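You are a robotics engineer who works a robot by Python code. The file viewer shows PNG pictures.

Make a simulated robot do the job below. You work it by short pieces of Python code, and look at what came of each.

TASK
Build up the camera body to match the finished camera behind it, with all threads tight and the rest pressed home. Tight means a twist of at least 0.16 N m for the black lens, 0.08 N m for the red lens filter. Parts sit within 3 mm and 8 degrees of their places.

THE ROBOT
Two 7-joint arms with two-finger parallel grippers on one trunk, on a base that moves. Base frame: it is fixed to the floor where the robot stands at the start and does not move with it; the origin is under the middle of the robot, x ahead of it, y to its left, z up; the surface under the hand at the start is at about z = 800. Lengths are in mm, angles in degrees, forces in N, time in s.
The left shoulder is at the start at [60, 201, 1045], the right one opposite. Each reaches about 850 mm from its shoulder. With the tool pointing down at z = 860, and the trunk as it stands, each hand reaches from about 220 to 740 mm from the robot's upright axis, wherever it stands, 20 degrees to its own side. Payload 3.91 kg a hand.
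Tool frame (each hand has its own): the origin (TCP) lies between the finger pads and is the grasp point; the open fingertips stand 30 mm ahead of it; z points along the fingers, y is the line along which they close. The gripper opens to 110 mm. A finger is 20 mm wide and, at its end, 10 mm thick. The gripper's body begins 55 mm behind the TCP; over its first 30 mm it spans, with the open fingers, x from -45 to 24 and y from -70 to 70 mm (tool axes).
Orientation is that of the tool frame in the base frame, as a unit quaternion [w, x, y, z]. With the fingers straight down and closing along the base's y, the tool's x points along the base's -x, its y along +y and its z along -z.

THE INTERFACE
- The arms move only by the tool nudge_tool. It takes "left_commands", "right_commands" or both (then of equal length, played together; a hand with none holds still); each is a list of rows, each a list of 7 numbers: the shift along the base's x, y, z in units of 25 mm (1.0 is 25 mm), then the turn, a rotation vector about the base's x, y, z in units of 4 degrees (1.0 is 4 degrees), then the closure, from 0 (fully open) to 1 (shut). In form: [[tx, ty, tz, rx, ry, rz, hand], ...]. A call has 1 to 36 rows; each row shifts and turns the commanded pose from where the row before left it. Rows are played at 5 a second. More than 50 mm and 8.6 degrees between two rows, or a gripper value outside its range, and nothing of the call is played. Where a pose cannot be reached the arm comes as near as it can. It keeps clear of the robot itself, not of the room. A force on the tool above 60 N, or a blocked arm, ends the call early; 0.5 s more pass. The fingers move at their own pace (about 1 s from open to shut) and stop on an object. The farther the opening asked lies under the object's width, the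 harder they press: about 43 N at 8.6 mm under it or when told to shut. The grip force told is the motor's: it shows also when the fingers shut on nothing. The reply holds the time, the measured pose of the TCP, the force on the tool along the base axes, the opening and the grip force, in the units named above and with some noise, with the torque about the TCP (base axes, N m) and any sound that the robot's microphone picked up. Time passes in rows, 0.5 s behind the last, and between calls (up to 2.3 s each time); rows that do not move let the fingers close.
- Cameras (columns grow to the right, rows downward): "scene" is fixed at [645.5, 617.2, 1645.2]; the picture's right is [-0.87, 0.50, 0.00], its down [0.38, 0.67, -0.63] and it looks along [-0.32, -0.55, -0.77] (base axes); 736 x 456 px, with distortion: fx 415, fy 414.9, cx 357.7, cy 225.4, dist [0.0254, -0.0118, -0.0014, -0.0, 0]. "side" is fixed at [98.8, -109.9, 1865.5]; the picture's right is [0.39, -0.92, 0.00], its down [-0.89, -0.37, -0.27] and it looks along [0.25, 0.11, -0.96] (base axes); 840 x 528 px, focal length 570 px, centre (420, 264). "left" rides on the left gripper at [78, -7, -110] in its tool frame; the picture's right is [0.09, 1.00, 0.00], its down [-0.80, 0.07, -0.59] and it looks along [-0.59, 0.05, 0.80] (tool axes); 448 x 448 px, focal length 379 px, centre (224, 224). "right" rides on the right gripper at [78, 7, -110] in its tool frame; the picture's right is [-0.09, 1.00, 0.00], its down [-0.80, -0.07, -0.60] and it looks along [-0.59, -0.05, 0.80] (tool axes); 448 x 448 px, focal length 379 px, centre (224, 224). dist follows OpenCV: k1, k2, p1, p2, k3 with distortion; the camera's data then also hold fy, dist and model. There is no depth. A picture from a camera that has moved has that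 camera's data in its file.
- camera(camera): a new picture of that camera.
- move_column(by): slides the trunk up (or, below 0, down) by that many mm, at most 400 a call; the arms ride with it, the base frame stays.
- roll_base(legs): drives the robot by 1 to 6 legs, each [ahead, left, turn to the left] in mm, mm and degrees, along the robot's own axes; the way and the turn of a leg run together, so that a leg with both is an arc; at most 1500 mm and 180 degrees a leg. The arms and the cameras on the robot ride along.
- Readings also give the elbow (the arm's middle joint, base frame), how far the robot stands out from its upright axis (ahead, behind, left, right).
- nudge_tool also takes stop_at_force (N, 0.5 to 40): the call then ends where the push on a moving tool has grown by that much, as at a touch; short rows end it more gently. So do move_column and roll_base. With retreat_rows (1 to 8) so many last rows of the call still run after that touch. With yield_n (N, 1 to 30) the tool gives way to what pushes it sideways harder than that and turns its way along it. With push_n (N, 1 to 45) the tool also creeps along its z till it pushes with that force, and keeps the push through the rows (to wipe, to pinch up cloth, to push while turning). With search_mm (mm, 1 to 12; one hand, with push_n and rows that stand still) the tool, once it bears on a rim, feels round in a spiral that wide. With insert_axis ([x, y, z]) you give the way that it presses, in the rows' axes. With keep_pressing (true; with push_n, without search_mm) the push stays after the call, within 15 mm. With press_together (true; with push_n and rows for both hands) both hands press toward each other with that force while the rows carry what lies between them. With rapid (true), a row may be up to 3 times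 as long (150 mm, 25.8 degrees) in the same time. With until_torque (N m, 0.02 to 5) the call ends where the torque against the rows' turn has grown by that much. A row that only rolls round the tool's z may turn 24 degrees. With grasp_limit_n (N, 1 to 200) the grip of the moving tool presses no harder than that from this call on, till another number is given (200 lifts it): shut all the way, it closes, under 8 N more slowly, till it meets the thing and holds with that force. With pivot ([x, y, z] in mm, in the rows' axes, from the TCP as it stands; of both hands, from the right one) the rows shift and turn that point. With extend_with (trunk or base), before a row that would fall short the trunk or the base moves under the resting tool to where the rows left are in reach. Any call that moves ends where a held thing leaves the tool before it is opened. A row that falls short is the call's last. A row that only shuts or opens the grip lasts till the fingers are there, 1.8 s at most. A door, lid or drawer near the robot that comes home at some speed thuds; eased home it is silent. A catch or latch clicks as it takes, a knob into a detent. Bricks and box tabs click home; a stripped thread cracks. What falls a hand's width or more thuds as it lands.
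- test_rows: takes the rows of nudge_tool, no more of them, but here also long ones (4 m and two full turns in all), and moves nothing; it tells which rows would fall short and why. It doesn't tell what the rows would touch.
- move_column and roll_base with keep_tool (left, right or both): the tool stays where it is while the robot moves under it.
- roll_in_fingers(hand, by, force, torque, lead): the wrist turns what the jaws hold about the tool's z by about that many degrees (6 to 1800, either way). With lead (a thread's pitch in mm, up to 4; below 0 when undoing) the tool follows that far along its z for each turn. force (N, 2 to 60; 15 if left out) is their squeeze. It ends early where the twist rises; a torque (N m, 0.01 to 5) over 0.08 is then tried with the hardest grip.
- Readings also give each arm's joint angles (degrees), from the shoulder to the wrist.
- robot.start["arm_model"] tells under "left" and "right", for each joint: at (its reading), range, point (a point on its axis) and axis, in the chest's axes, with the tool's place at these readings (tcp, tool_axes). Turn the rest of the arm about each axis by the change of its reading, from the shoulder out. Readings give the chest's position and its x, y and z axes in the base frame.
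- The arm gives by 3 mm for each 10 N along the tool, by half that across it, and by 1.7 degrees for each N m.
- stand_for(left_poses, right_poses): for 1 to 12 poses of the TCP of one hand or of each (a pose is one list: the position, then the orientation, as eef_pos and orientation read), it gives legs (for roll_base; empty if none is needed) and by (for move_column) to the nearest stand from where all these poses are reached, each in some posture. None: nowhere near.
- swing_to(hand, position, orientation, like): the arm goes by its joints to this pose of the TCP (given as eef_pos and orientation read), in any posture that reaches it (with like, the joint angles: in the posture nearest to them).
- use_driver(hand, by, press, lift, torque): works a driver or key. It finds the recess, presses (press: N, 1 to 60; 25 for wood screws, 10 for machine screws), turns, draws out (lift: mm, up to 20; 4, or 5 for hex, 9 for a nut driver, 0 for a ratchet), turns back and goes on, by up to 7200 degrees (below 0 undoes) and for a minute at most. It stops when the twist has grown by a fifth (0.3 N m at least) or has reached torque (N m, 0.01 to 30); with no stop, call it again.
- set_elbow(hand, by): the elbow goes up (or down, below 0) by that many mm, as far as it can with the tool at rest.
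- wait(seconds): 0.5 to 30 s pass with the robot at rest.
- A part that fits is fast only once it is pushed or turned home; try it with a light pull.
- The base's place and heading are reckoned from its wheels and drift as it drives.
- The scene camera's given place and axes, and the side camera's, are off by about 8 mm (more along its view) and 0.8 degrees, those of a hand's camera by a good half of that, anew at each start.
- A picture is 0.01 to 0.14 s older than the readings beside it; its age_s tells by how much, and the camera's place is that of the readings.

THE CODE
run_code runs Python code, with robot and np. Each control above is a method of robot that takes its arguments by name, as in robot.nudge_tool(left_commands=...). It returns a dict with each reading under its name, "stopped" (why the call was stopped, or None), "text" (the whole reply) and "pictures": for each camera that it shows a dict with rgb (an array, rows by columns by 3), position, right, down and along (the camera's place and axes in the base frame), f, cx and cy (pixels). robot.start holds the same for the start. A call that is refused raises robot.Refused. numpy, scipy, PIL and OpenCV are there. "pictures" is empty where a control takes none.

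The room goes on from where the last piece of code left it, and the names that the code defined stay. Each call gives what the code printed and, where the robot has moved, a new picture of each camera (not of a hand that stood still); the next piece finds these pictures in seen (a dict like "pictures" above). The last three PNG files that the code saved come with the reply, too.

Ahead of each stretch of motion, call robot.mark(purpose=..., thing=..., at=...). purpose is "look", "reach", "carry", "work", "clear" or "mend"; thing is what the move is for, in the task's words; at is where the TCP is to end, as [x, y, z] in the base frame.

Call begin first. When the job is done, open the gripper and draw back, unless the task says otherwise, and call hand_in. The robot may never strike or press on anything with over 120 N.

Request:
begin()

```text
The code runs in /workdir/runs/start0.
t: 0.0
left_eef_pos: [356.8, 308.7, 1048.7]
left_orientation: [0.0, 0.0, 1.0, 0.0]
left_ft_force: [-0.2, 0.1, -0.2]
left_ft_torque: [0.02, 0.02, 0.0]
left_gripper_width: 110.1
left_grasp_force: 0.0
left_joint angles: [4.0, 0.5, -1.6, 109.0, -21.3, 69.8, 1.7]
left_elbow: [64.2, 319.3, 1361.4]
right_eef_pos: [376.3, -11.6, 1136.1]
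right_orientation: [-0.001, 0.001, 1.0, 0.0]
right_ft_force: [-1.1, 0.6, 0.2]
right_ft_torque: [0.0, 0.0, 0.02]
right_gripper_width: 109.8
right_grasp_force: 0.0
right_joint angles: [-44.7, 21.9, -4.2, 86.8, -13.6, 84.8, 43.5]
right_elbow: [152.2, -226.3, 1368.5]
trunk travel left (down, up): [-489.0, 101.0]
robot x, y, heading: [1.7, -3.4, -0.2]
stands out: [430.0, 287.0, 380.0, 298.0]
chest position: [1.1, 0.4, 1044.4]
chest axes: [[1.0, 0.0, -0.0012], [0.0, 1.0, -0.0006], [0.0012, 0.0006, 1.0]]
at 0 s; pictures: scene, right, left, side
```

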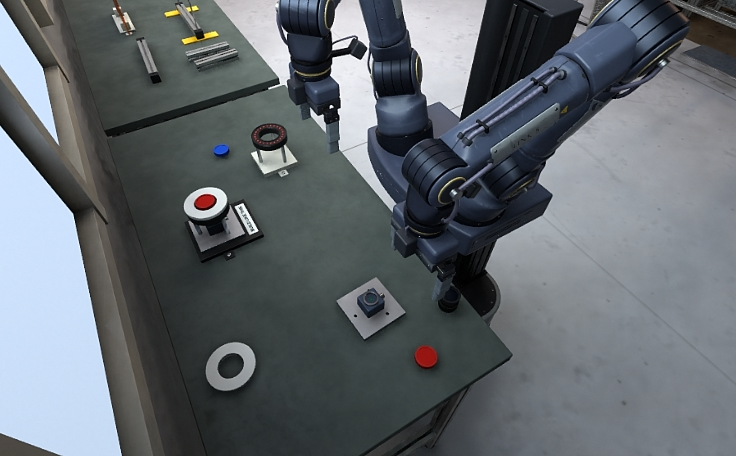

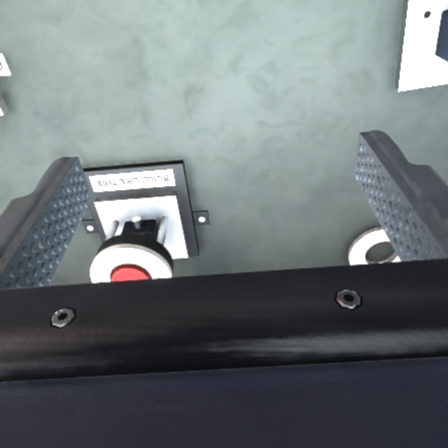

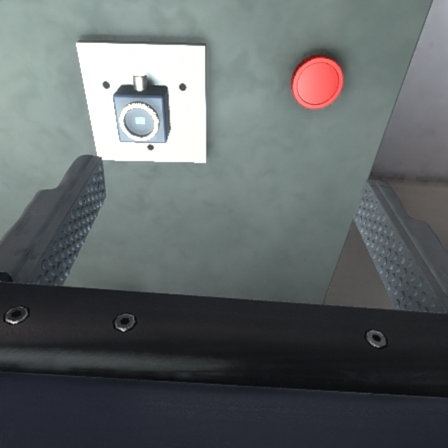

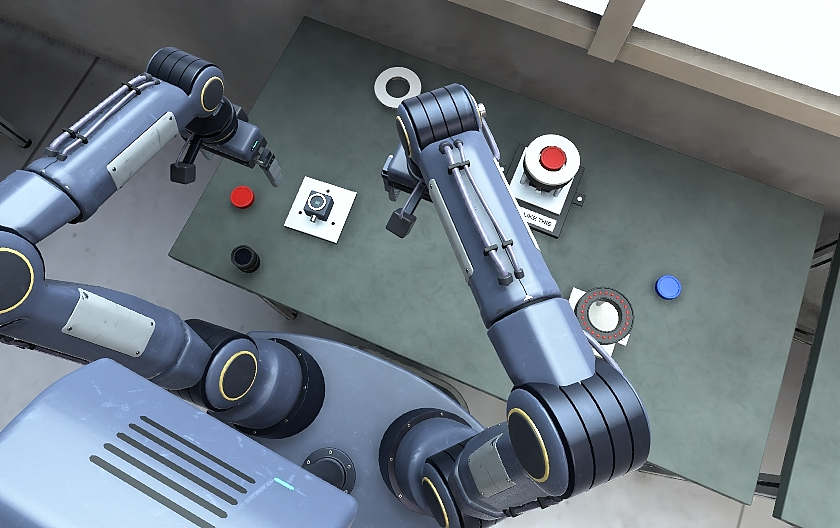

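```python
from PIL import Image
import cv2, os
P=robot.start['pictures']
print(robot.start.keys())
for k,v in P.items():
    print(k,{a:(b if a!='rgb' else b.shape) for a,b in v.items()})
def crop(p,x0,y0,x1,y1,s,name):
    im=Image.fromarray(np.asarray(p['rgb']).astype(np.uint8)).crop((x0,y0,x1,y1)).resize((int((x1-x0)*s),int((y1-y0)*s)),Image.BICUBIC)
    im.save(name)
crop(P['scene'],160,110,320,280,6,'a.png')
crop(P['side'],490,110,700,370,4,'b.png')
crop(P['scene'],320,260,480,385,6,'c.png')
print(robot.start['arm_model'])
```

```text
dict_keys(['stopped', 'text', 't', 'left_eef_pos', 'left_orientation', 'left_ft_force', 'left_ft_torque', 'left_gripper_width', 'left_grasp_force', 'left_joint angles', 'left_elbow', 'right_eef_pos', 'right_orientation', 'right_ft_force', 'right_ft_torque', 'right_gripper_width', 'right_grasp_force', 'right_joint angles', 'right_elbow', 'trunk travel left (down, up)', 'robot x, y, heading', 'stands out', 'chest position', 'chest axes', 'pictures', 'arm_model'])
scene {'position': array([ 645.5,  617.2, 1645.2]), 'right': array([-0.8674,  0.4977,  0.    ]), 'down': array([ 0.3849,  0.6709, -0.6339]), 'along': array([-0.3155, -0.5498, -0.7734]), 'f': 415.0, 'cx': 357.7, 'cy': 225.4, 'fy': 414.9, 'dist': array([ 0.0254, -0.0118, -0.0014, -0.    ,  0.    ]), 'model': 'radial', 'age_s': 0.025, 'rgb': (456, 736, 3)}
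right {'position': array([ 298.2,   -4.1, 1246.4]), 'right': array([0.0902, 0.9959, 0.0015]), 'down': array([ 0.8009, -0.0734,  0.5944]), 'along': array([ 0.592 , -0.0524, -0.8041]), 'f': 378.7, 'cx': 224.0, 'cy': 224.0, 'age_s': 0.037, 'rgb': (448, 448, 3)}
left {'position': array([ 279.1,  302.3, 1157.4]), 'right': array([-0.0865,  0.9962, -0.0011]), 'down': array([0.8017, 0.0703, 0.5936]), 'along': array([ 0.5915,  0.0504, -0.8047]), 'f': 378.7, 'cx': 224.0, 'cy': 224.0, 'age_s': 0.04, 'rgb': (448, 448, 3)}
side {'position': array([  98.8, -109.9, 1865.5]), 'right': array([ 0.3876, -0.9218,  0.    ]), 'down': array([-0.8867, -0.3728, -0.2734]), 'along': array([ 0.2521,  0.106 , -0.9619]), 'f': 570.3, 'cx': 420.0, 'cy': 264.0, 'age_s': 0.04, 'rgb': (528, 840, 3)}
{'left': {'at': [4.01, 0.52, -1.6, 108.97, -21.31, 69.81, 1.69], 'range': [[-129.0, 129.0], [-84.0, 118.0], [-147.0, 147.0], [2.0, 152.0], [-164.0, 164.0], [-115.0, 115.0], [-172.0, 172.0]], 'point': [[58.9, 145.6, -150.8], [58.7, 200.7, 0.4], [59.5, 235.5, 95.7], [61.4, 316.6, 317.9], [155.1, 313.9, 283.6], [354.2, 308.0, 210.7], [354.3, 308.1, 140.7]], 'axis': [[-0.0012, 0.3423, 0.9396], [-0.0696, 0.9373, -0.3415], [-0.0079, -0.3429, -0.9394], [-0.0973, 0.9352, -0.3405], [-0.9386, 0.0275, 0.3438], [0.0296, 0.9996, 0.0007], [-0.0015, -0.0007, 1.0]], 'slides': [False, False, False, False, False, False, False], 'tcp': [354.5, 308.2, 5.7], 'tool_axes': [[-1.0, 0.0, -0.0015], [0.0, 1.0, 0.0007], [0.0015, 0.0007, -1.0]]}, 'right': {'at': [-44.71, 21.92, -4.24, 86.8, -13.58, 84.79, 43.51], 'range': [[-129.0, 129.0], [-84.0, 118.0], [-147.0, 147.0], [2.0, 152.0], [-164.0, 164.0], [-115.0, 115.0], [-172.0, 172.0]], 'point': [[58.9, -146.8, -151.0], [58.7, -202.1, 0.2], [85.5, -209.4, 97.7], [148.0, -226.4, 325.3], [220.2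, -158.1, 316.3], [373.7, -12.8, 297.4], [373.8, -12.8, 227.4]], 'axis': [[0.0012, 0.3435, -0.9392], [-0.7038, 0.6675, 0.2433], [0.2642, -0.072, 0.9618], [-0.6531, 0.7205, 0.2333], [0.7234, 0.6846, -0.0894], [-0.6874, 0.7263, -0.0006], [0.0015, 0.0006, -1.0]], 'slides': [False, False, False, False, False, False, False], 'tcp': [374.0, -12.7, 92.4], 'tool_axes': [[-1.0, 0.0014, -0.0015], [0.0014, 1.0, 0.0006], [0.0015, 0.0006, -1.0]]}}
at 0 s; pictures: a.png, b.png, c.png
```

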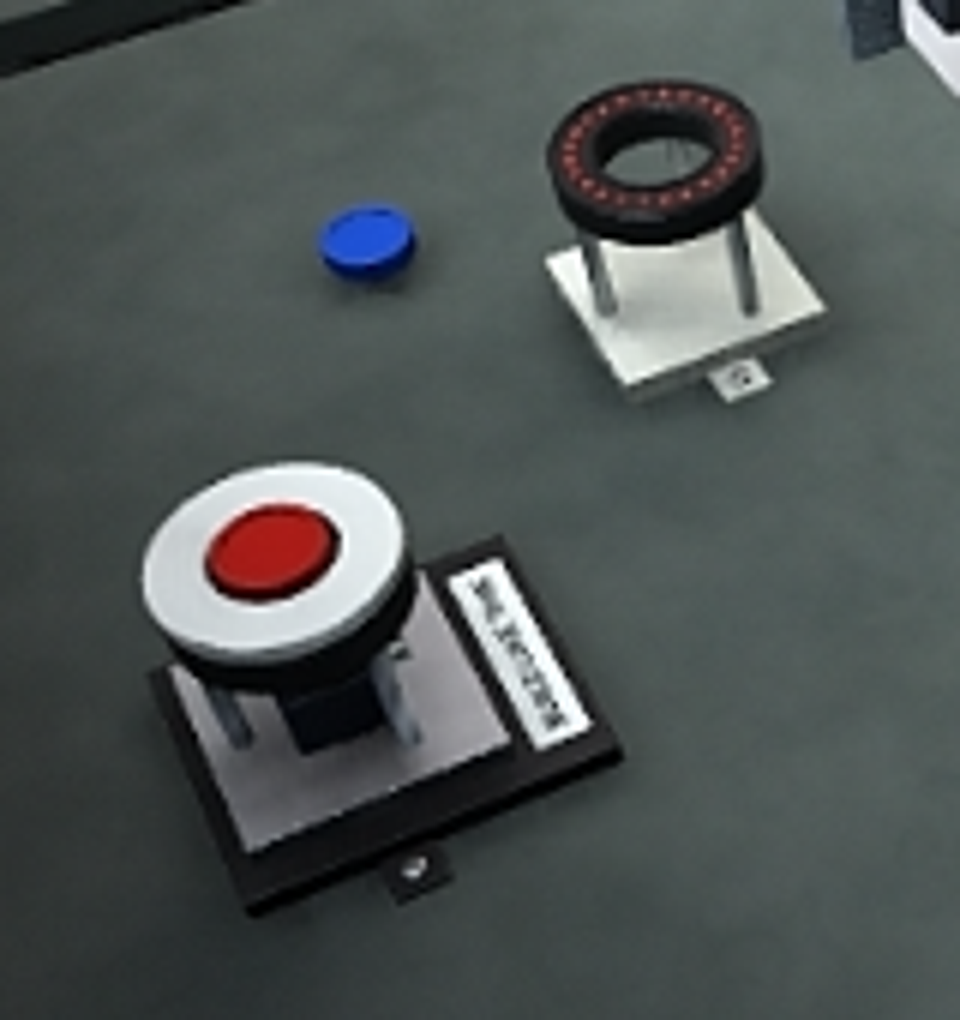

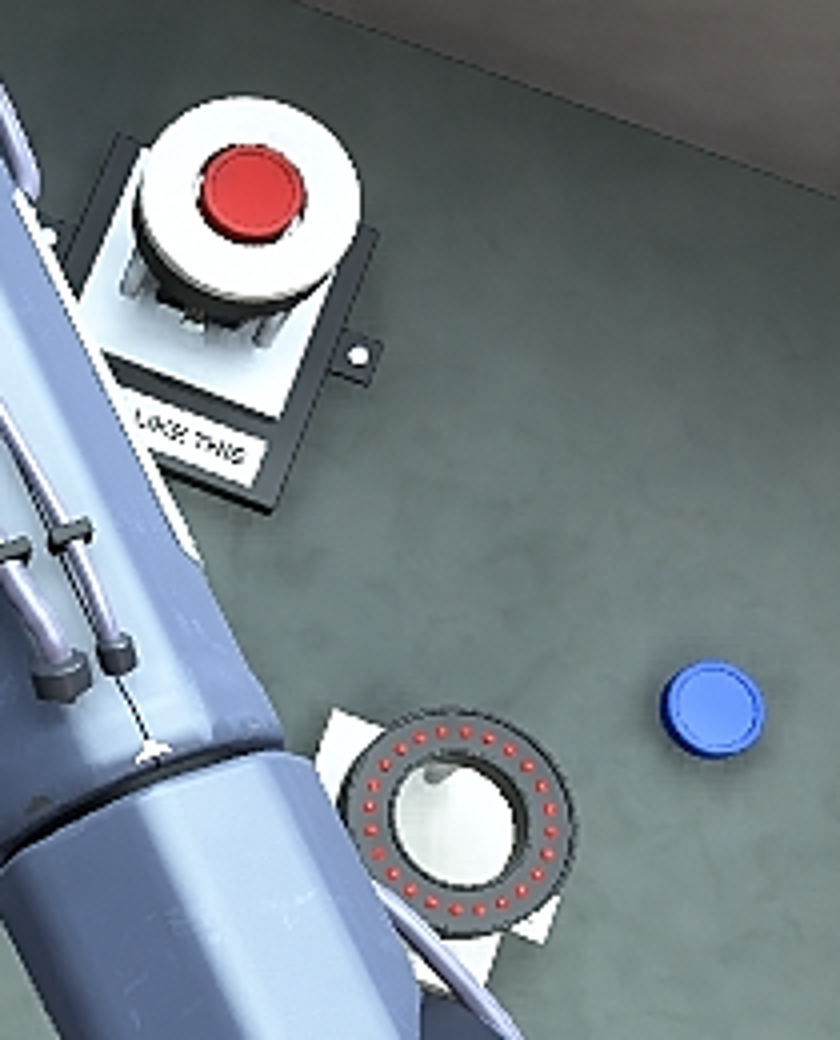

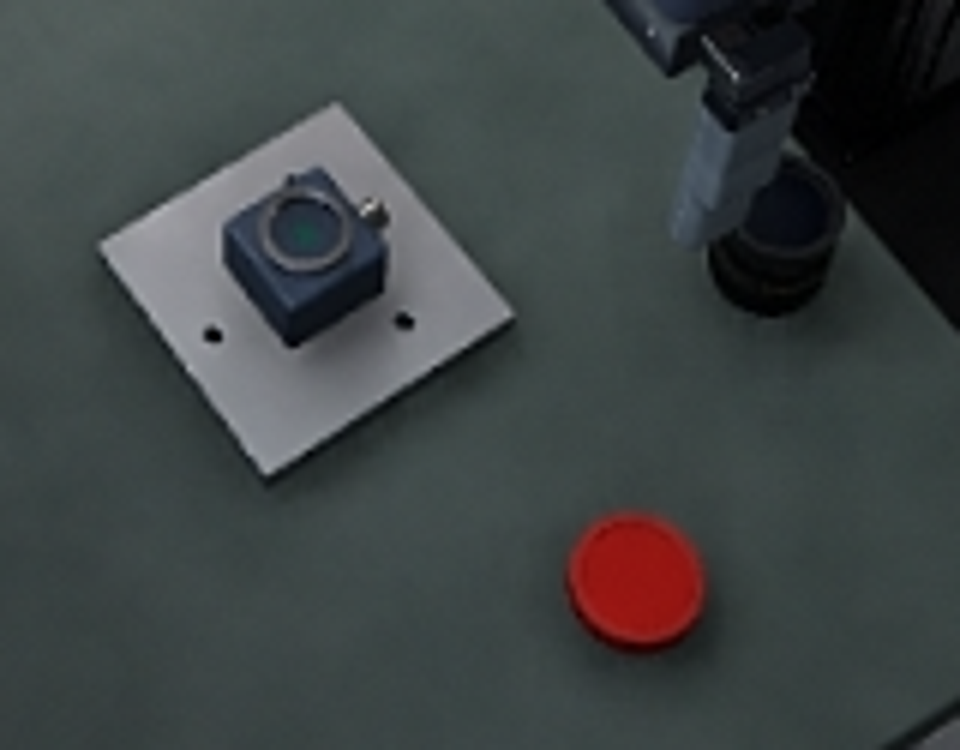

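```python
def ray(p,u,v):
    if 'dist' in p:
        K=np.array([[p['f'],0,p['cx']],[0,p['fy'],p['cy']],[0,0,1]])
        x,y=cv2.undistortPoints(np.array([[[u,v]]],float),K,np.array(p['dist'],float))[0,0]
    else:
        x=(u-p['cx'])/p['f'];y=(v-p['cy'])/p['f']
    d=np.array(p['along'])+x*np.array(p['right'])+y*np.array(p['down'])
    return np.array(p['position'],float),d/np.linalg.norm(d)
def onz(p,u,v,z):
    o,d=ray(p,u,v);return o+d*(z-o[2])/d[2]
def proj(p,X):
    X=np.atleast_2d(X)-np.array(p['position'])
    x=X@np.array(p['right']);y=X@np.array(p['down']);z=X@np.array(p['along'])
    x=x/z;y=y/z
    if 'dist' in p:
        k1,k2,p1,p2,k3=p['dist'];r2=x*x+y*y;k=1+k1*r2+k2*r2*r2+k3*r2**3
        x,y=x*k+2*p1*x*y+p2*(r2+2*x*x),y*k+p1*(r2+2*y*y)+2*p2*x*y
    return np.c_[p['cx']+p['f']*x,p['cy']+p.get('fy',p['f'])*y]
def tri(*obs):
    A=np.zeros((3,3));b=np.zeros(3);R=[ray(*o) for o in obs]
    for o,d in R:
        M=np.eye(3)-np.outer(d,d);A+=M;b+=M@o
    X=np.linalg.solve(A,b)
    return X,[float(np.linalg.norm(np.cross(X-o,d))) for o,d in R]
crop(P['side'],215,160,375,285,6,'a.png')
crop(P['left'],60,25,230,180,6,'b.png')
crop(P['right'],70,145,220,295,6,'c.png')
```

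```text
at 0 s; pictures: a.png, b.png, c.png
```

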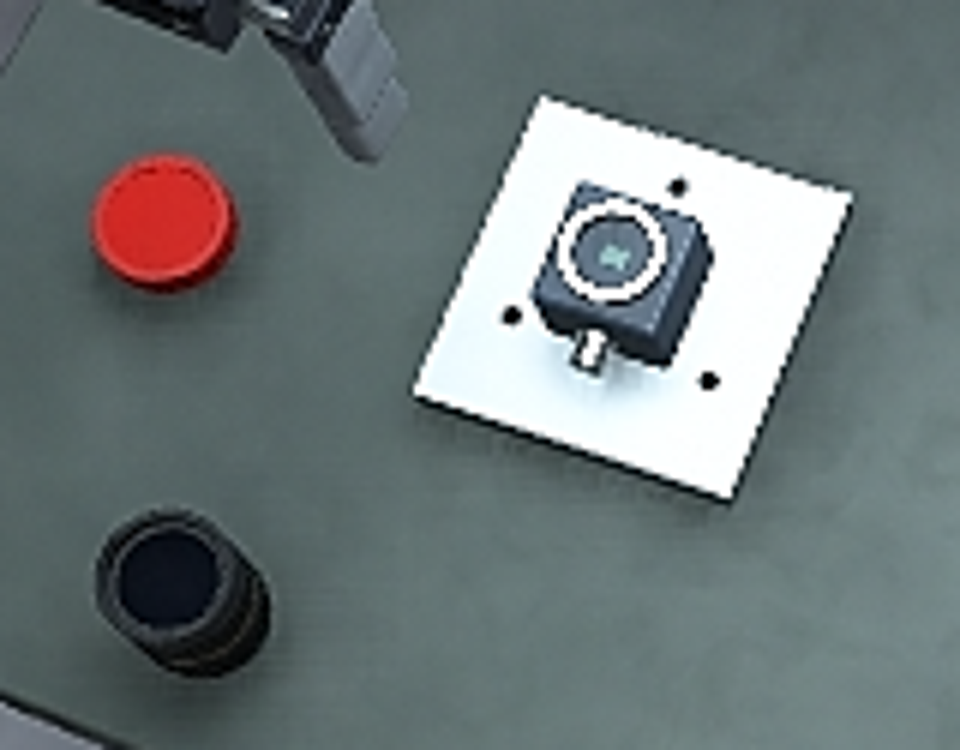

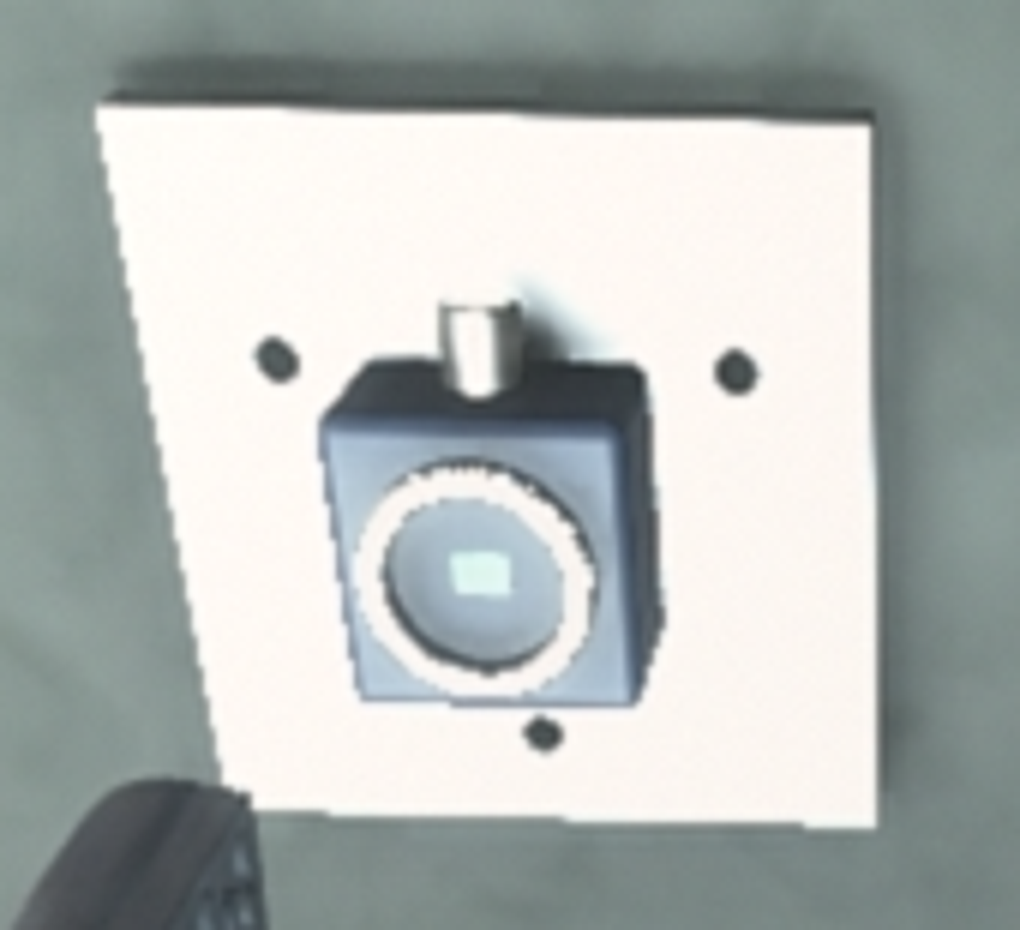

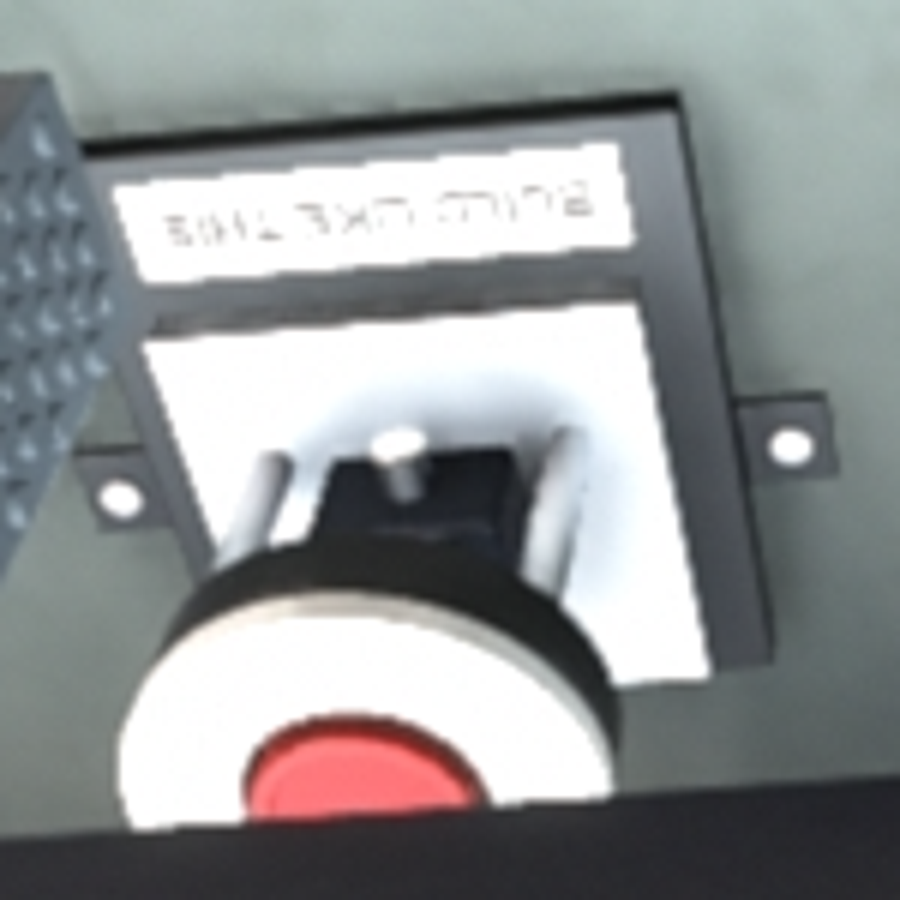

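```python
np.set_printoptions(precision=2,suppress=True)
L=lambda x,y:(P['left'],60+x/6,25+y/6)
S=lambda x,y:(P['side'],215+x/6,160+y/6)
C=lambda x,y:(P['scene'],320+x/6,260+y/6)
pts={'A':[L(97,106),S(731,499),C(336,101)],'B':[L(871,125),S(413,393),C(516,317)],'C':[L(876,827),S(541,96),C(267,478)],'D':[S(853,196),C(98,246),(P['right'],398,92)],
'H1':[L(277,360),S(709,381),C(292,181)],'H2':[L(737,372),S(512,316),C(405,321)],'H3':[L(543,734),S(678,187),C(213,334)],
'mount':[L(475,582),S(612,250),C(305,228)],'red':[(P['left'],318,83),S(162,217),C(637,577)],'lens':[S(168,573),C(790,205)]}
S2=lambda x,y:(P['side'],490+x/4,110+y/4)
C2=lambda x,y:(P['scene'],160+x/6,110+y/6)
R=lambda x,y:(P['right'],70+x/6,145+y/6)
pts.update({'mred':[S2(253,190),C2(271,548)],'mdiff':[S2(251,198),C2(274,556)],'ring':[S2(461,823),C2(655,146)],'blue':[S2(715,706),C2(367,236)],
'mA':[S2(279,417),C2(421,568),R(142,343)],'mB':[C2(513,741),R(636,303)],'mC':[S2(145,148),C2(249,852),R(710,675)],'mscrewL':[S2(46,237),C2(414,866),R(791,446)],'mscrewR':[S2(358,355),R(121,498)],
'diff':[(P['side'],398,87),(P['scene'],231,366)]})
for k,v in pts.items(): print(k,*tri(*v))
crop(P['side'],365,55,435,120,12,'a.png')
crop(P['scene'],195,330,270,400,12,'b.png')
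crop(P['left'],280,40,360,120,10,'c.png')
```

```text
A [351.45 178.61 807.04] [6.618238588989781, 5.946778116529503, 6.906656033223575]
B [343.6  290.15 809.23] [5.908603424542769, 6.496670383919145, 8.076171666589483]
C [454.14 297.67 809.72] [4.6048583296090735, 6.7003572275952905, 7.611196462576973]
D [458.22 184.6  802.19] [8.161254404639406, 4.127844949502783, 4.207867594346622]
H1 [384.83 201.74 809.37] [5.726724896202608, 5.830037735974496, 6.145746660113021]
H2 [379.8  271.75 810.28] [5.446342353109156, 6.5918951007611675, 7.4683445330730756]
H3 [442.59 240.86 809.1 ] [4.772378629338713, 6.199463325007838, 6.475923963328999]
mount [402.26 238.28 846.95] [4.479643332893006, 5.888250119465534, 6.1881272003424055]
red [364.79 392.5  814.33] [4.944272354600476, 6.6704807541561255, 9.00104108109375]
lens [246.69 317.28 849.99] [7.9887939756351, 7.98879397563508]
mred [ 627.52 -150.32  913.54] [2.413827947778192, 2.413827947778307]
mdiff [ 627.23 -151.3   907.51] [1.9033430611328033, 1.9033430611328452]
ring [ 391.22 -333.32  893.79] [0.6615485030375047, 0.6615485030374653]
blue [ 517.32 -446.92  808.3 ] [1.2740855911146058, 1.2740855911145015]
mA [ 569.39 -207.59  812.95] [5.142514075912168, 1.0459307652213803, 4.457400302385758]
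mB [566.35 -93.91 810.74] [1.323441021480103, 1.3234410214800643]
mC [683.31 -95.39 808.98] [5.556844686805837, 2.2767714632857707, 3.810564547799195]
mscrewL [625.5  -66.89 793.11] [4.968367655754353, 1.2232396810492716, 4.292469124887214]
mscrewR [ 632.64 -238.48  782.48] [3.780130033252035, 3.7801300332521377]
diff [717.44 205.92 797.05] [5.648339067456897, 5.6483390674570515]
at 0 s; pictures: a.png, b.png, c.png
```

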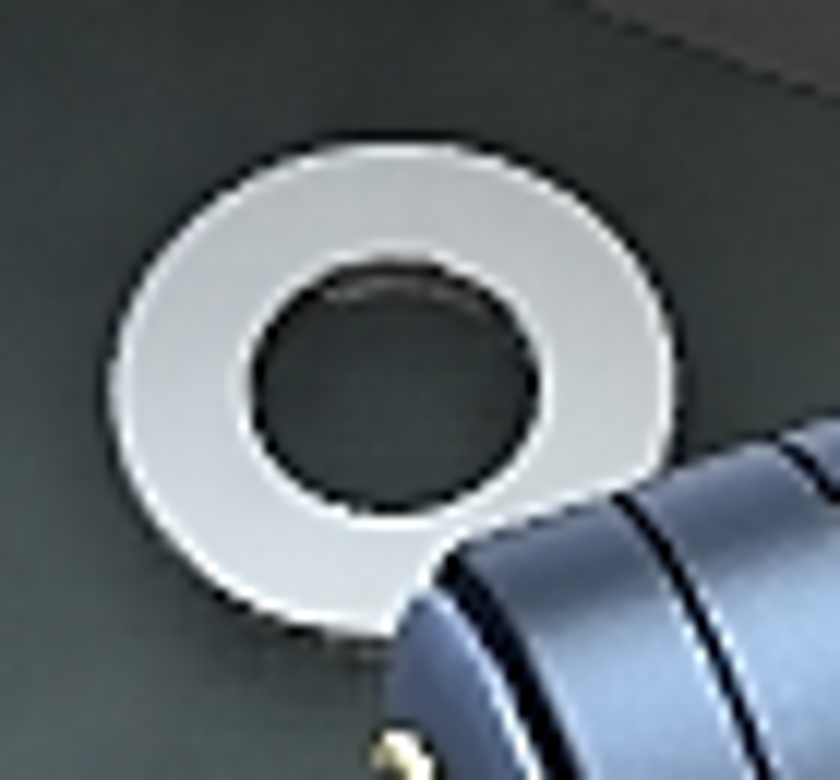

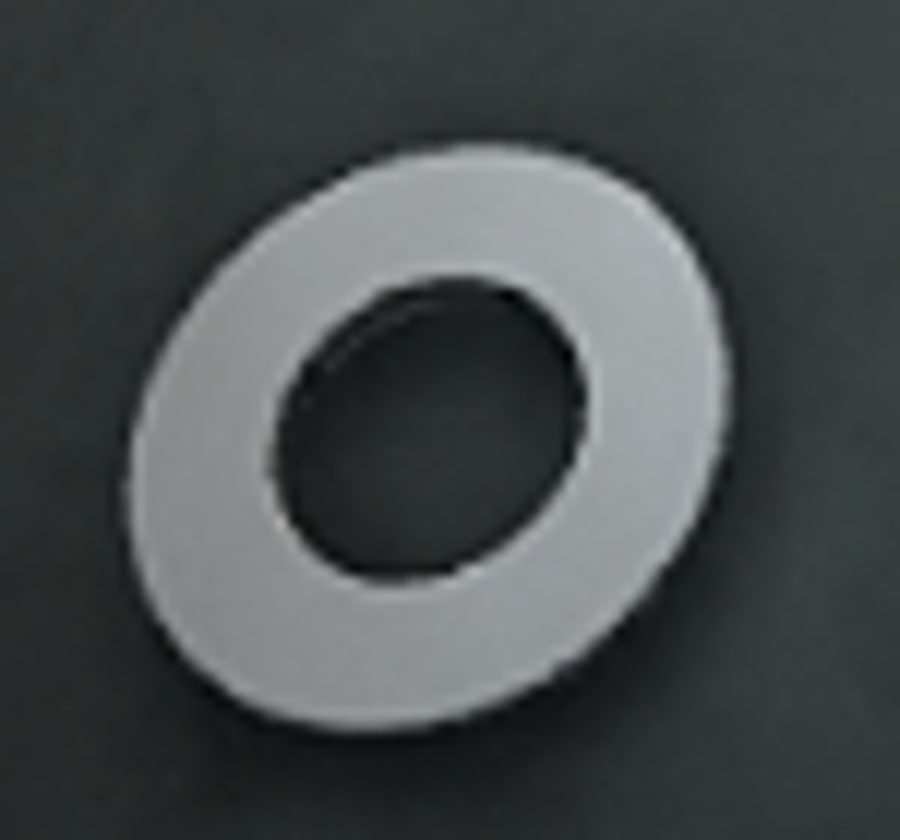

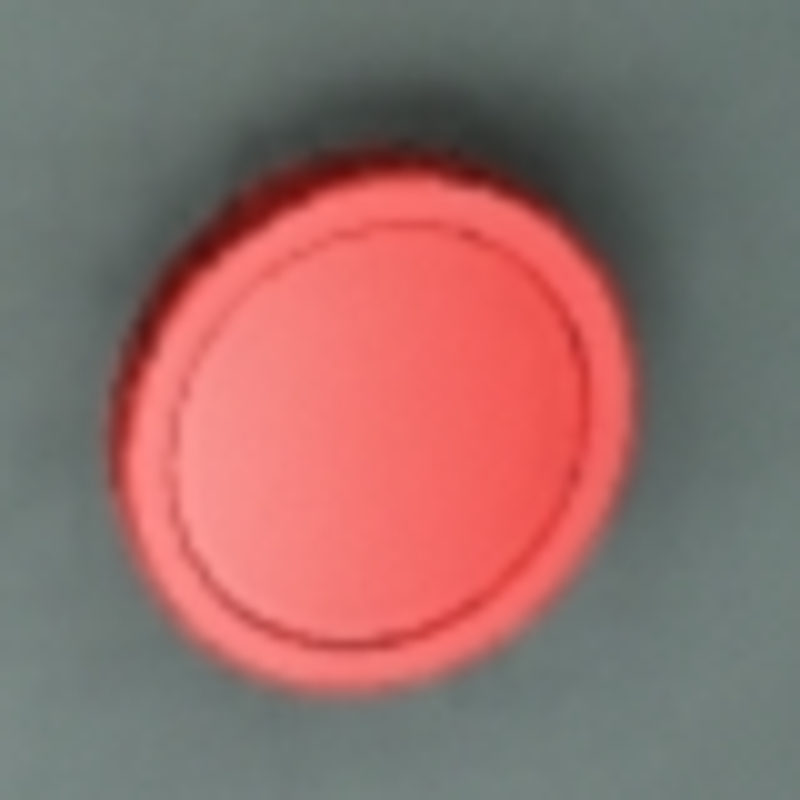

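```python
from scipy.spatial.transform import Rotation as Rot
def shot(cam,n=4,verbose=False):
    ps=[];rs=[]
    for i in range(n):
        r=robot.camera(camera=cam);ps.append(r['pictures'][cam]);rs.append(r)
        if verbose: print(r['pictures'][cam]['position'],r['pictures'][cam]['along']*100,r.get('left_eef_pos'),r.get('t'))
    p=dict(ps[0]);p['rgb']=np.mean([np.asarray(q['rgb'],float) for q in ps],0)
    for k in['position','right','down','along']: p[k]=np.mean([q[k] for q in ps],0)
    if verbose: print(rs[0]['text'])
    return p
I0={'left':shot('left',5,True),'right':shot('right',4),'scene':shot('scene',4),'side':shot('side',4)}
def quat(yaw,tiltx=0):
    r=Rot.from_euler('x',tiltx,degrees=True)*Rot.from_euler('z',yaw,degrees=True)*Rot.from_quat([0,1,0,0])
    q=r.as_quat();return [q[3],q[0],q[1],q[2]]
for nm,p in [('lens',[247,317,855]),('red',[365,392,834]),('body',[402,238,900]),('diff',[717,206,832])]:
    print(nm,robot.stand_for(left_poses=[p+quat(0)])['text'])
print(robot.stand_for(right_poses=[[391,-333,905]+quat(0),[402,238,1020]+quat(0),[402,169,829]+quat(90,45)])['text'])
```

```text
[ 279.1  302.3 1157.4] [ 59.15   5.04 -80.47] None None
[ 279.1  302.3 1157.4] [ 59.15   5.04 -80.47] None None
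[ 279.1  302.3 1157.4] [ 59.15   5.04 -80.47] None None
[ 279.1  302.3 1157.4] [ 59.15   5.04 -80.47] None None
[ 279.1  302.3 1157.4] [ 59.15   5.04 -80.47] None None
taken
lens legs: []
by: 0.0
red legs: []
by: 0.0
body legs: []
by: 0.0
diff legs: [[150.0, 0.0, 0.0]]
by: 100.0
legs: [[0.0, 75.0, 0.0]]
by: 100.0
at 0 s; pictures: scene, side
```

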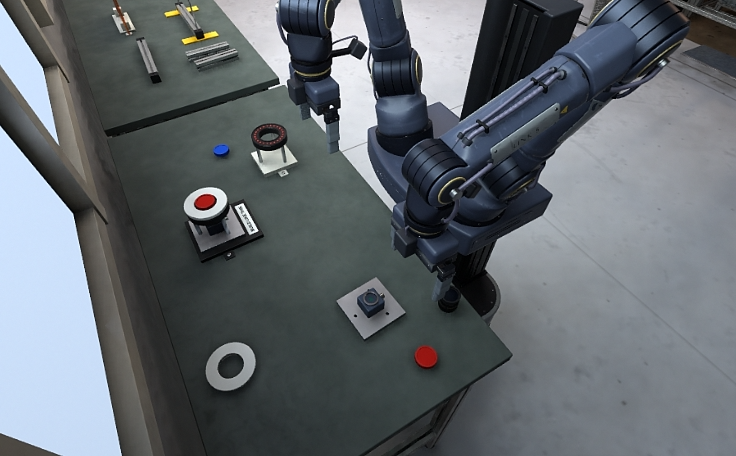

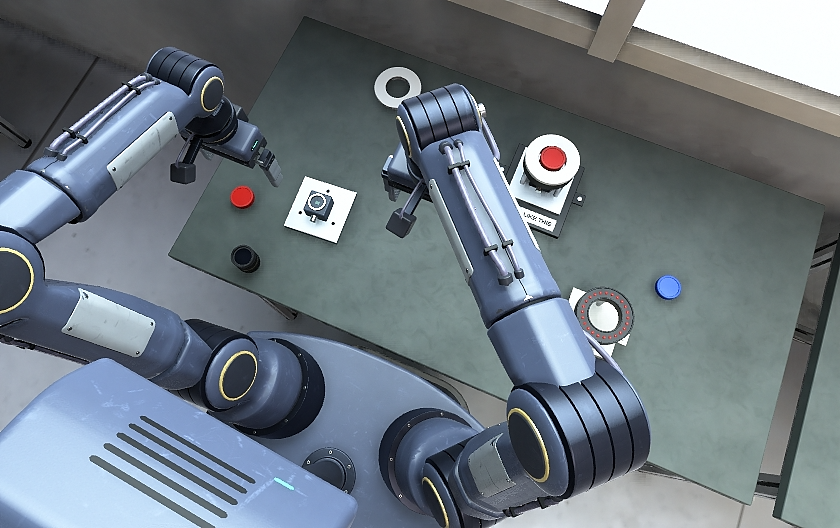

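```python
R0=Rot.from_quat([0,1,0,0])
def ori(yaw,tiltx=0,tilty=0): return Rot.from_euler('y',tilty,degrees=True)*Rot.from_euler('x',tiltx,degrees=True)*Rot.from_euler('z',yaw,degrees=True)*R0
def q2r(q): return Rot.from_quat([q[1],q[2],q[3],q[0]])
cur={h:[np.array(robot.start[h+'_eef_pos'],float),ori(0),0.0] for h in('left','right')}
def longrows(h,wps):
    p,r,_=cur[h];rows=[]
    for (p2,r2) in wps:
        p2=np.array(p2,float)
        rows.append(list((p2-p)/25)+list((r2*r.inv()).as_rotvec(degrees=True)/4)+[0]);p,r=p2,r2
    return [[float(x) for x in q] for q in rows]
def test(h,wps):
    print(h,robot.test_rows(**{h+'_commands':longrows(h,wps)})['text'],'\n')
test('left',[([247,317,930],ori(0)),([247,317,855],ori(0)),([247,317,930],ori(0)),([402,238,930],ori(0)),([402,238,900],ori(0)),([402,238,900],ori(-90)),([402,238,900],ori(60))])
test('left',[([717,206,900],ori(0)),([717,206,832],ori(0))])
test('right',[([402,140,880],ori(90,45)),([402,169,829],ori(90,45))])
test('right',[([391,-333,1000],ori(0)),([391,-333,905],ori(0)),([391,-333,1020],ori(0)),([402,238,1020],ori(0)),([402,238,910],ori(0))])
test('left',[([391,-333,1000],ori(0)),([391,-333,905],ori(0))])
```

```text
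left every row is in reach 

left left hand would fall short: row 1, 2 (row 1: joint 4 at its end (1 is at the shoulder); short by 9.0 mm and 0.0 degrees; no clear posture reaches the last pose from here; it does with the base 100.0 mm ahead and 0.0 to the left; it does with the tool turned by [0.0, -15.0, 0.0] degrees about the base axes; with extend_with the robot looks for a place from which the rows are in reach) 

right every row is in reach 

right right hand would fall short: row 4, 5 (row 4: the arm would meet the other arm; short by 3.0 mm and 0.0 degrees; the last pose is in reach with the trunk moved by -150.0 mm; with extend_with the robot looks for a place from which the rows are in reach) 

left left hand would fall short: row 1, 2 (row 1: the arm would meet the other arm; short by 435.0 mm and 0.0 degrees; another posture of the arm reaches the last pose; with extend_with the robot looks for a place from which the rows are in reach)
at 0 s; pictures: scene, side
```

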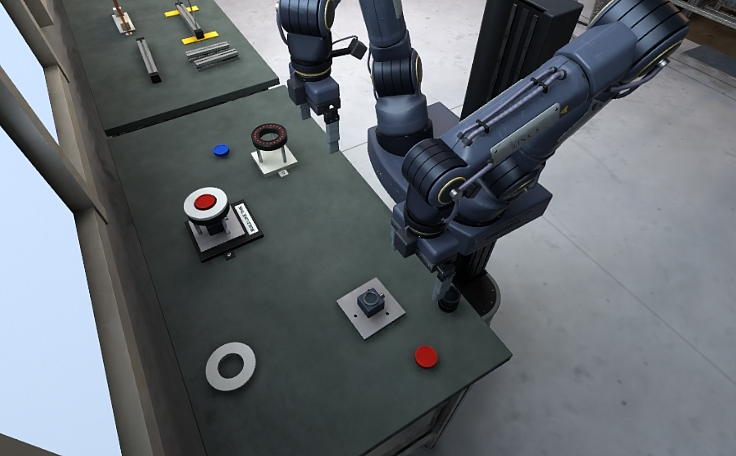

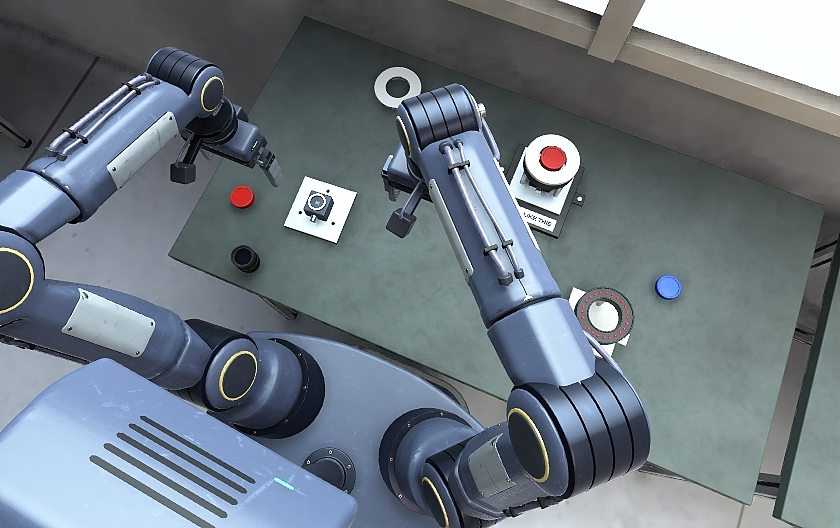

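```python
from PIL import ImageDraw
def view(p,x0,y0,x1,y1,s,name,curves=(),dots=(),gamma=1.0):
    a=np.clip(np.asarray(p['rgb'],float)/255,0,1)**gamma*255
    im=Image.fromarray(a.astype(np.uint8)).crop((x0,y0,x1,y1)).resize((int((x1-x0)*s),int((y1-y0)*s)),Image.BICUBIC)
    d=ImageDraw.Draw(im)
    for c in curves:
        q=(np.array(c)-[x0,y0])*s;d.line([tuple(x) for x in q],fill=(0,255,0),width=1)
    for c in dots:
        for x,y in (np.atleast_2d(c)-[x0,y0])*s: d.ellipse([x-1.5,y-1.5,x+1.5,y+1.5],fill=(255,255,0))
    if name: im.save(name)
    return im
for h,n in(('left','a.png'),('right','b.png')):
    p=I0[h];off=np.array([78,-7 if h=='left' else 7,-110.])
    tcp=p['position']-R0.apply(off)
    cs=[proj(p,tcp+R0.apply(np.array([[10,s*55,-20],[10,s*55,30],[-10,s*55,30],[-10,s*55,-20]]))) for s in(-1,1)]
    a=view(p,0,110,130,320,4,None,cs,gamma=.7);b=view(p,318,110,448,320,4,None,cs,gamma=.7)
    Image.fromarray(np.hstack([np.array(a),np.array(b)])).save(n)
```

```text
at 0 s; pictures: a.png, b.png
```

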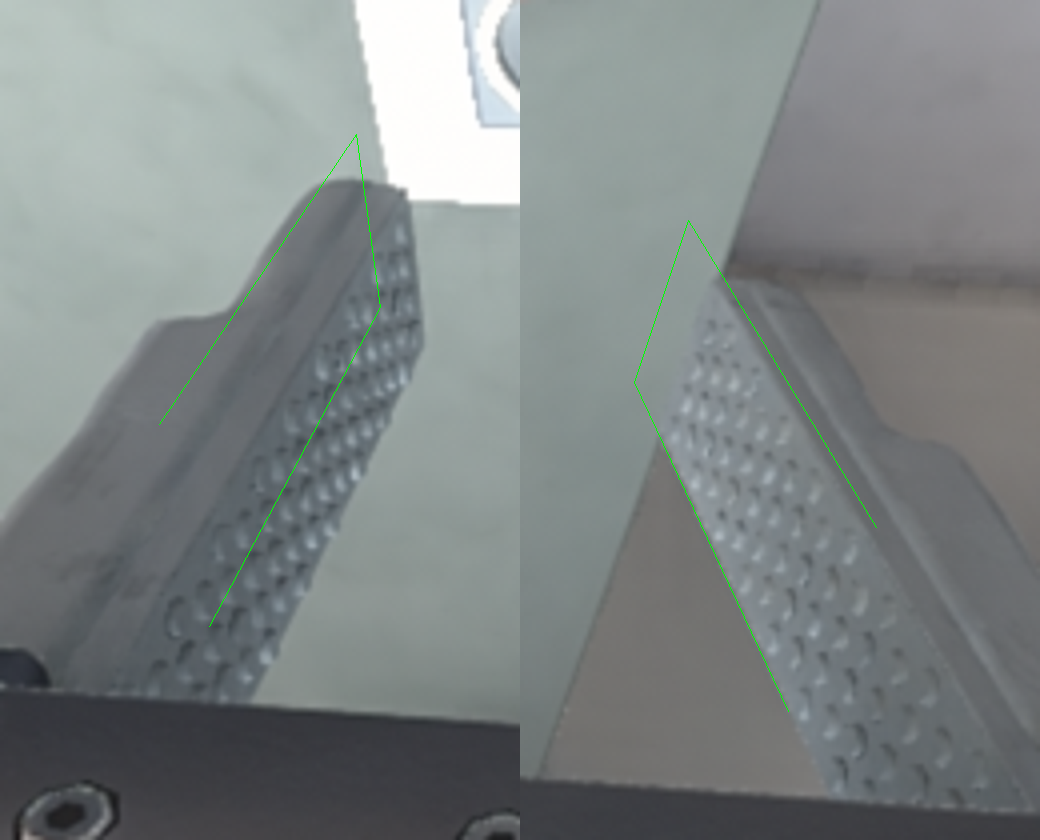

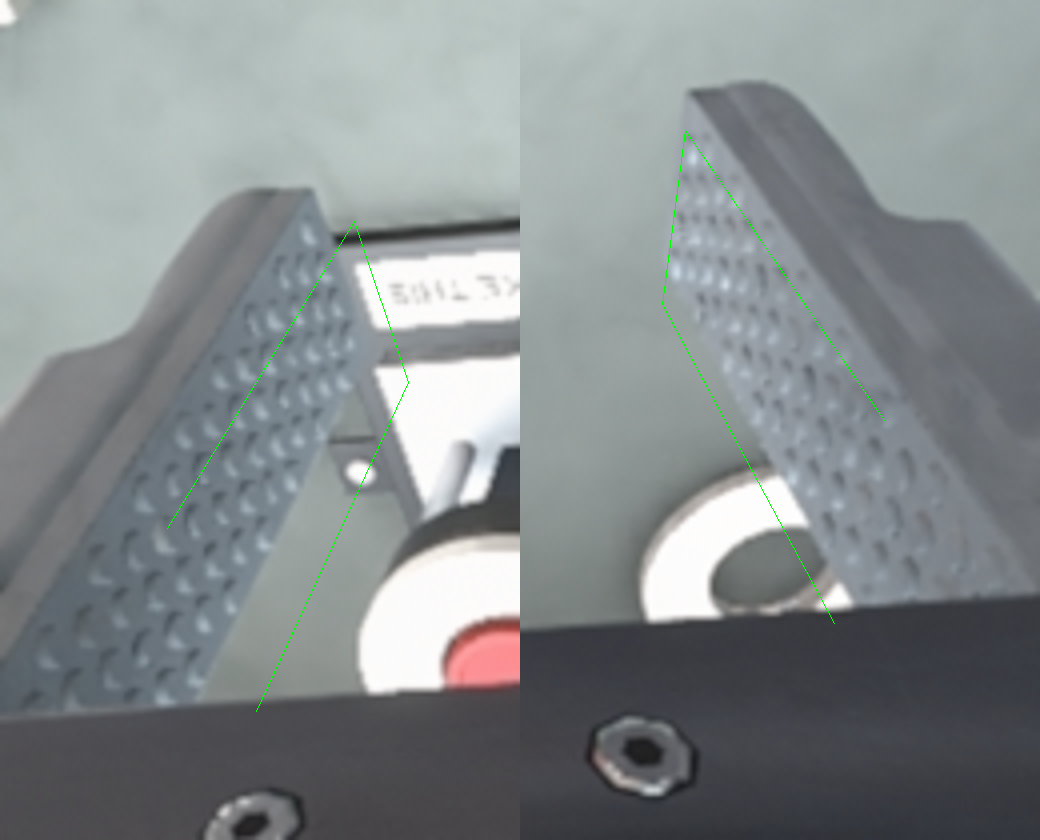

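```python
from scipy.optimize import least_squares
from scipy.ndimage import map_coordinates
from scipy.interpolate import PchipInterpolator
def camR(p):
    M=np.c_[p['right'],p['down'],p['along']];U,_,V=np.linalg.svd(M);return U@V
OFF={'left':np.array([78,-7,-110.]),'right':np.array([78,7,-110.])}
# nominal camera axes in tool frame
CT={h:(np.array(robot.start['chest axes']).T@np.array(robot.start['arm_model'][h]['tool_axes']).T).T@camR(P[h]) for h in OFF}
print(CT)
def toolpose(h,p):
    Rt=camR(p)@CT[h].T;U,_,V=np.linalg.svd(Rt);Rt=U@V
    return np.array(p['position'])-Rt@OFF[h],Rt
for h in OFF: print(h,toolpose(h,P[h])[0],robot.start[h+'_eef_pos'],np.array(robot.start['chest position'])+np.array(robot.start['chest axes']).T@robot.start['arm_model'][h]['tcp'])
CAL={k:np.zeros(6) for k in('left','right','scene','side')}
def corr(p,e):
    M=camR(p);q=dict(p);q['position']=np.array(p['position'])+M@e[:3]
    M2=M@Rot.from_rotvec(np.radians(e[3:])).as_matrix()
    q['right'],q['down'],q['along']=M2.T;return q
IM={'L0':('left',I0['left']),'R0':('right',I0['right']),'C0':('scene',I0['scene']),'S0':('side',I0['side'])}
def cp(k): return corr(IM[k][1],CAL[IM[k][0]])
OBS=[] # (image, point, u, v, sigma)
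nm={id(P['left']):'L0',id(P['right']):'R0',id(P['scene']):'C0',id(P['side']):'S0'}
pts['red'][0]=(P['left'],318.1,83.3);pts['diff']=[(P['side'],365+395/12,55+388/12),(P['scene'],195+431/12,330+430/12)]
for k,v in pts.items():
    for p,u,w in v: OBS.append((nm[id(p)],k,u,w,0.5))
PT={k:tri(*v)[0] for k,v in pts.items()}
FING=[('left',1,-55,101.5,158),('left',-1,-55,106,196.3),('left',1,55,367.5,180.5),('left',-1,55,354,216.3),
('right',1,-55,78.3,157.3),('right',-1,-55,92,197),('right',1,55,360,133),('right',-1,55,354.8,177)]
def toolcam(h): return dict(position=OFF[h],right=CT[h][:,0],down=CT[h][:,1],along=CT[h][:,2],f=378.7,cx=224.,cy=224.)
CIRC={} # name -> [x,y,z,r]
COBS=[] # (image, circle, uv array)
LEVEL=[['A','B','C','D','H1','H2','H3'],['mA','mB','mC'],['mscrewL','mscrewR'],['red','blue']]
def rays(p,uv):
    uv=np.asarray(uv,float)
    if 'dist' in p:
        K=np.array([[p['f'],0,p['cx']],[0,p['fy'],p['cy']],[0,0,1]])
        xy=cv2.undistortPoints(uv[:,None,:],K,np.array(p['dist'],float))[:,0]
    else: xy=(uv-[p['cx'],p['cy']])/p['f']
    return np.array(p['along'])+xy[:,:1]*np.array(p['right'])+xy[:,1:]*np.array(p['down'])
def onzs(p,uv,z):
    d=rays(p,uv);o=np.array(p['position']);return o+d*((z-o[2])/d[:,2:])
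def BA(verbose=True):
    cams=list(CAL);pk=list(PT);ck=list(CIRC)
    x0=np.r_[np.concatenate([CAL[c] for c in cams]),9.7,30,np.concatenate([PT[k] for k in pk]),np.concatenate([CIRC[k] for k in ck]+[[]])]
    def un(x):
        cal={c:x[6*i:6*i+6] for i,c in enumerate(cams)};o=26
        pt={k:x[o+3*i:o+3*i+3] for i,k in enumerate(pk)};o+=3*len(pk)
        ci={k:x[o+4*i:o+4*i+4] for i,k in enumerate(ck)}
        return cal,x[24],x[25],pt,ci
    def f(x,rep=False):
        cal,hw,tz,pt,ci=un(x);r=[];lab=[]
        cs={k:corr(p,cal[c]) for k,(c,p) in IM.items()}
        for im,k,u,v,s in OBS: r.append((proj(cs[im],pt[k])[0]-[u,v])/s);lab.append((im,k))
        tc={h:corr(toolcam(h),cal[h]) for h in OFF}
        for h,sx,y,u,v in FING: r.append((proj(tc[h],np.array([sx*hw,y,tz]))[0]-[u,v])/(0.7 if sx>0 else 1.2));lab.append((h,sx,y))
        for im,k,uv in COBS:
            c=ci[k];X=onzs(cs[im],uv,c[2]);sc=cs[im]['f']/np.linalg.norm(c[:3]-cs[im]['position'])
            r.append((np.linalg.norm(X[:,:2]-c[:2],axis=1)-c[3])*sc/0.5*np.sqrt(6/len(uv)));lab.append((im,k))
        for c in cams:
            r.append(cal[c]/([3,3,4,.35,.35,.35] if c in OFF else [5,5,9,.55,.55,.55]));lab.append(c)
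        r.append([(hw-9.7)/.5,(tz-30)/.7,(pt['H1'][2]-808)/4]);lab.append('pri')
        for g in LEVEL:
            z=np.array([pt[k][2] for k in g]);r.append((z-z.mean())/.3);lab.append(g[0]+'lev')
        if rep:
            for l,q in zip(lab,r):
                if np.linalg.norm(q)>2.2: print('  big',l,round(float(np.linalg.norm(q)),1))
        return np.concatenate(r)
    s=least_squares(f,x0,x_scale='jac')
    cal,hw,tz,pt,ci=un(s.x);CAL.update(cal);PT.update(pt);CIRC.update(ci)
    sd=un(np.sqrt(np.diag(np.linalg.pinv(s.jac.T@s.jac))))
    if verbose:
        f(s.x,True);print('cost',s.cost,'hw',hw,'tz',tz)
        for c in cams: print(c,cal[c],sd[0][c])
        for k in pk: print(k,pt[k],sd[3][k])
        for k in ck: print(k,ci[k],sd[4][k])
BA()
```

```text
{'left': array([[ 0.09, -0.8 , -0.59],
       [ 1.  ,  0.07,  0.05],
       [ 0.  , -0.59,  0.8 ]]), 'right': array([[-0.09, -0.8 , -0.59],
       [ 1.  , -0.07, -0.05],
       [-0.  , -0.59,  0.8 ]])}
left [ 357.13  309.31 1047.42] [356.8, 308.7, 1048.7] [ 355.61  308.6  1049.49]
right [ 376.22  -11.21 1136.42] [376.3, -11.6, 1136.1] [ 375.21  -12.24 1136.36]
  big left 2.4
  big right 2.3
  big scene 2.5
cost 18.665672440302988 hw 9.379753452831636 tz 29.638614990946294
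left [-3.76 -3.5  -2.47  0.46 -0.05 -0.3 ] [0.89 0.87 0.73 0.27 0.28 0.15]
right [ 2.19  1.67  5.97 -0.52 -0.13  0.09] [0.74 0.7  0.7  0.21 0.24 0.13]
scene [-3.09  0.13 18.77 -0.17 -0.17  0.65] [3.72 3.35 3.92 0.2  0.22 0.2 ]
side [-0.62 -0.74  6.03 -0.08 -0.16 -0.11] [4.15 4.18 4.23 0.22 0.21 0.16]
A [351.05 176.15 804.74] [1.15 1.16 2.25]
B [343.41 286.53 804.78] [1.11 0.98 2.25]
C [454.02 294.16 804.83] [1.53 1.14 2.25]
D [461.55 183.54 804.78] [1.49 1.22 2.24]
H1 [384.45 198.66 804.85] [1.24 1.12 2.24]
H2 [379.74 268.3  804.83] [1.21 1.01 2.25]
H3 [442.17 237.52 804.82] [1.47 1.11 2.25]
mount [401.74 234.9  842.55] [1.26 0.96 2.34]
red [364.55 389.23 808.21] [1.21 1.35 2.57]
lens [250.33 315.34 845.23] [1.34 1.36 2.71]
mred [ 625.16 -146.81  914.69] [2.56 2.36 2.58]
mdiff [ 624.79 -147.74  908.68] [2.56 2.36 2.61]
ring [ 391.68 -329.71  889.82] [2.06 3.28 3.06]
blue [ 516.25 -441.45  808.2 ] [2.66 3.92 2.59]
mA [ 569.51 -203.2   817.07] [2.28 2.53 2.57]
mB [569.12 -91.05 817.05] [2.17 1.88 2.57]
mC [680.42 -91.84 817.02] [2.78 2.07 2.57]
mscrewL [624.31 -64.22 799.65] [2.45 1.9  2.75]
mscrewR [ 624.35 -230.14  799.67] [2.71 2.82 2.77]
diff [713.59 204.3  802.97] [2.65 1.56 3.02]
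at 0 s; pictures: none, as the robot has not moved
```

```python
LAST={}
def path(h,wps,n):
    p0,r0,g0=cur[h]
    Ps=[p0]+[np.array(w[0],float) for w in wps];Rs=[r0]+[w[1] for w in wps];G=[g0]+[w[2] for w in wps]
    ang=[(Rs[i+1]*Rs[i].inv()).as_rotvec(degrees=True) for i in range(len(wps))]
    d=[max(np.linalg.norm(Ps[i+1]-Ps[i]),np.linalg.norm(ang[i])*5,1e-3) for i in range(len(wps))]
    s=np.r_[0,np.cumsum(d)];t=np.linspace(0,1,n+1);t=(0.75*(3*t*t-2*t**3)+0.25*t)*s[-1]
    X=PchipInterpolator(s,np.array(Ps))(t);g=np.interp(t,s,G);RR=[]
    for x in t:
        i=min(np.searchsorted(s,x,side='right')-1,len(d)-1);RR.append(Rot.from_rotvec(ang[i]*(x-s[i])/d[i],degrees=True)*Rs[i])
    rows=[[float(v) for v in np.r_[(X[i+1]-X[i])/25,(RR[i+1]*RR[i].inv()).as_rotvec(degrees=True)/4,np.clip(g[i+1],0,1)]] for i in range(n)]
    return rows,[Ps[-1],Rs[-1],G[-1]]
def show(r,hs=('left','right')):
    LAST['r']=r
    skip=('chest','stands','robot x','trunk')
    for l in r['text'].split('\n'):
        if l.startswith(skip) or 'elbow:' in l: continue
        if any(l.startswith(o+'_') for o in('left','right') if o not in hs): continue
        print(l)
def go(n,left=None,right=None,hold=0,**kw):
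    a={};new={}
    for h,w in(('left',left),('right',right)):
        if w:
            rows,new[h]=path(h,w,n);a[h+'_commands']=rows+[[0]*6+[float(new[h][2])]]*hold
    r=robot.nudge_tool(**a,**kw);cur.update(new)
    if r['stopped']: print('STOPPED',r['stopped'])
    show(r,list(new));return r
def W(mm): return 1-mm/110
robot.mark(purpose='reach',thing='black lens',at=[250,315,855])
r=go(8,left=[([262,315,990],ori(0),0)])
IM['L1']=('left',shot('left',3));print(toolpose('left',IM['L1'][1]),toolpose('left',r['pictures']['left'])[0])
view(IM['L1'][1],0,0,448,300,2.5,'a.png')
```

```text
t: 2.5
left_eef_pos: [260.5, 314.6, 990.5]
left_orientation: [0.0, 0.0, 1.0, -0.001]
left_ft_force: [-0.4, -0.5, 0.3]
left_ft_torque: [-0.02, -0.02, -0.02]
left_gripper_width: 110.1
left_grasp_force: 0.0
left_joint angles: [8.0, -11.3, -6.3, 130.0, -24.4, 58.5, -1.8]
left joints allow a turn about the tool's z of: [180.0, -180.0]
Traceback (most recent call last):
  File "code8", line 32, in <module>
    IM['L1']=('left',shot('left',3));print(toolpose('left',IM['L1'][1]),toolpose('left',r['pictures']['left'])[0])
                                                                                        ~~~~~~~~~~~~~^^^^^^^^
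KeyError: 'left'
at 3 s; pictures: scene, left, side
```

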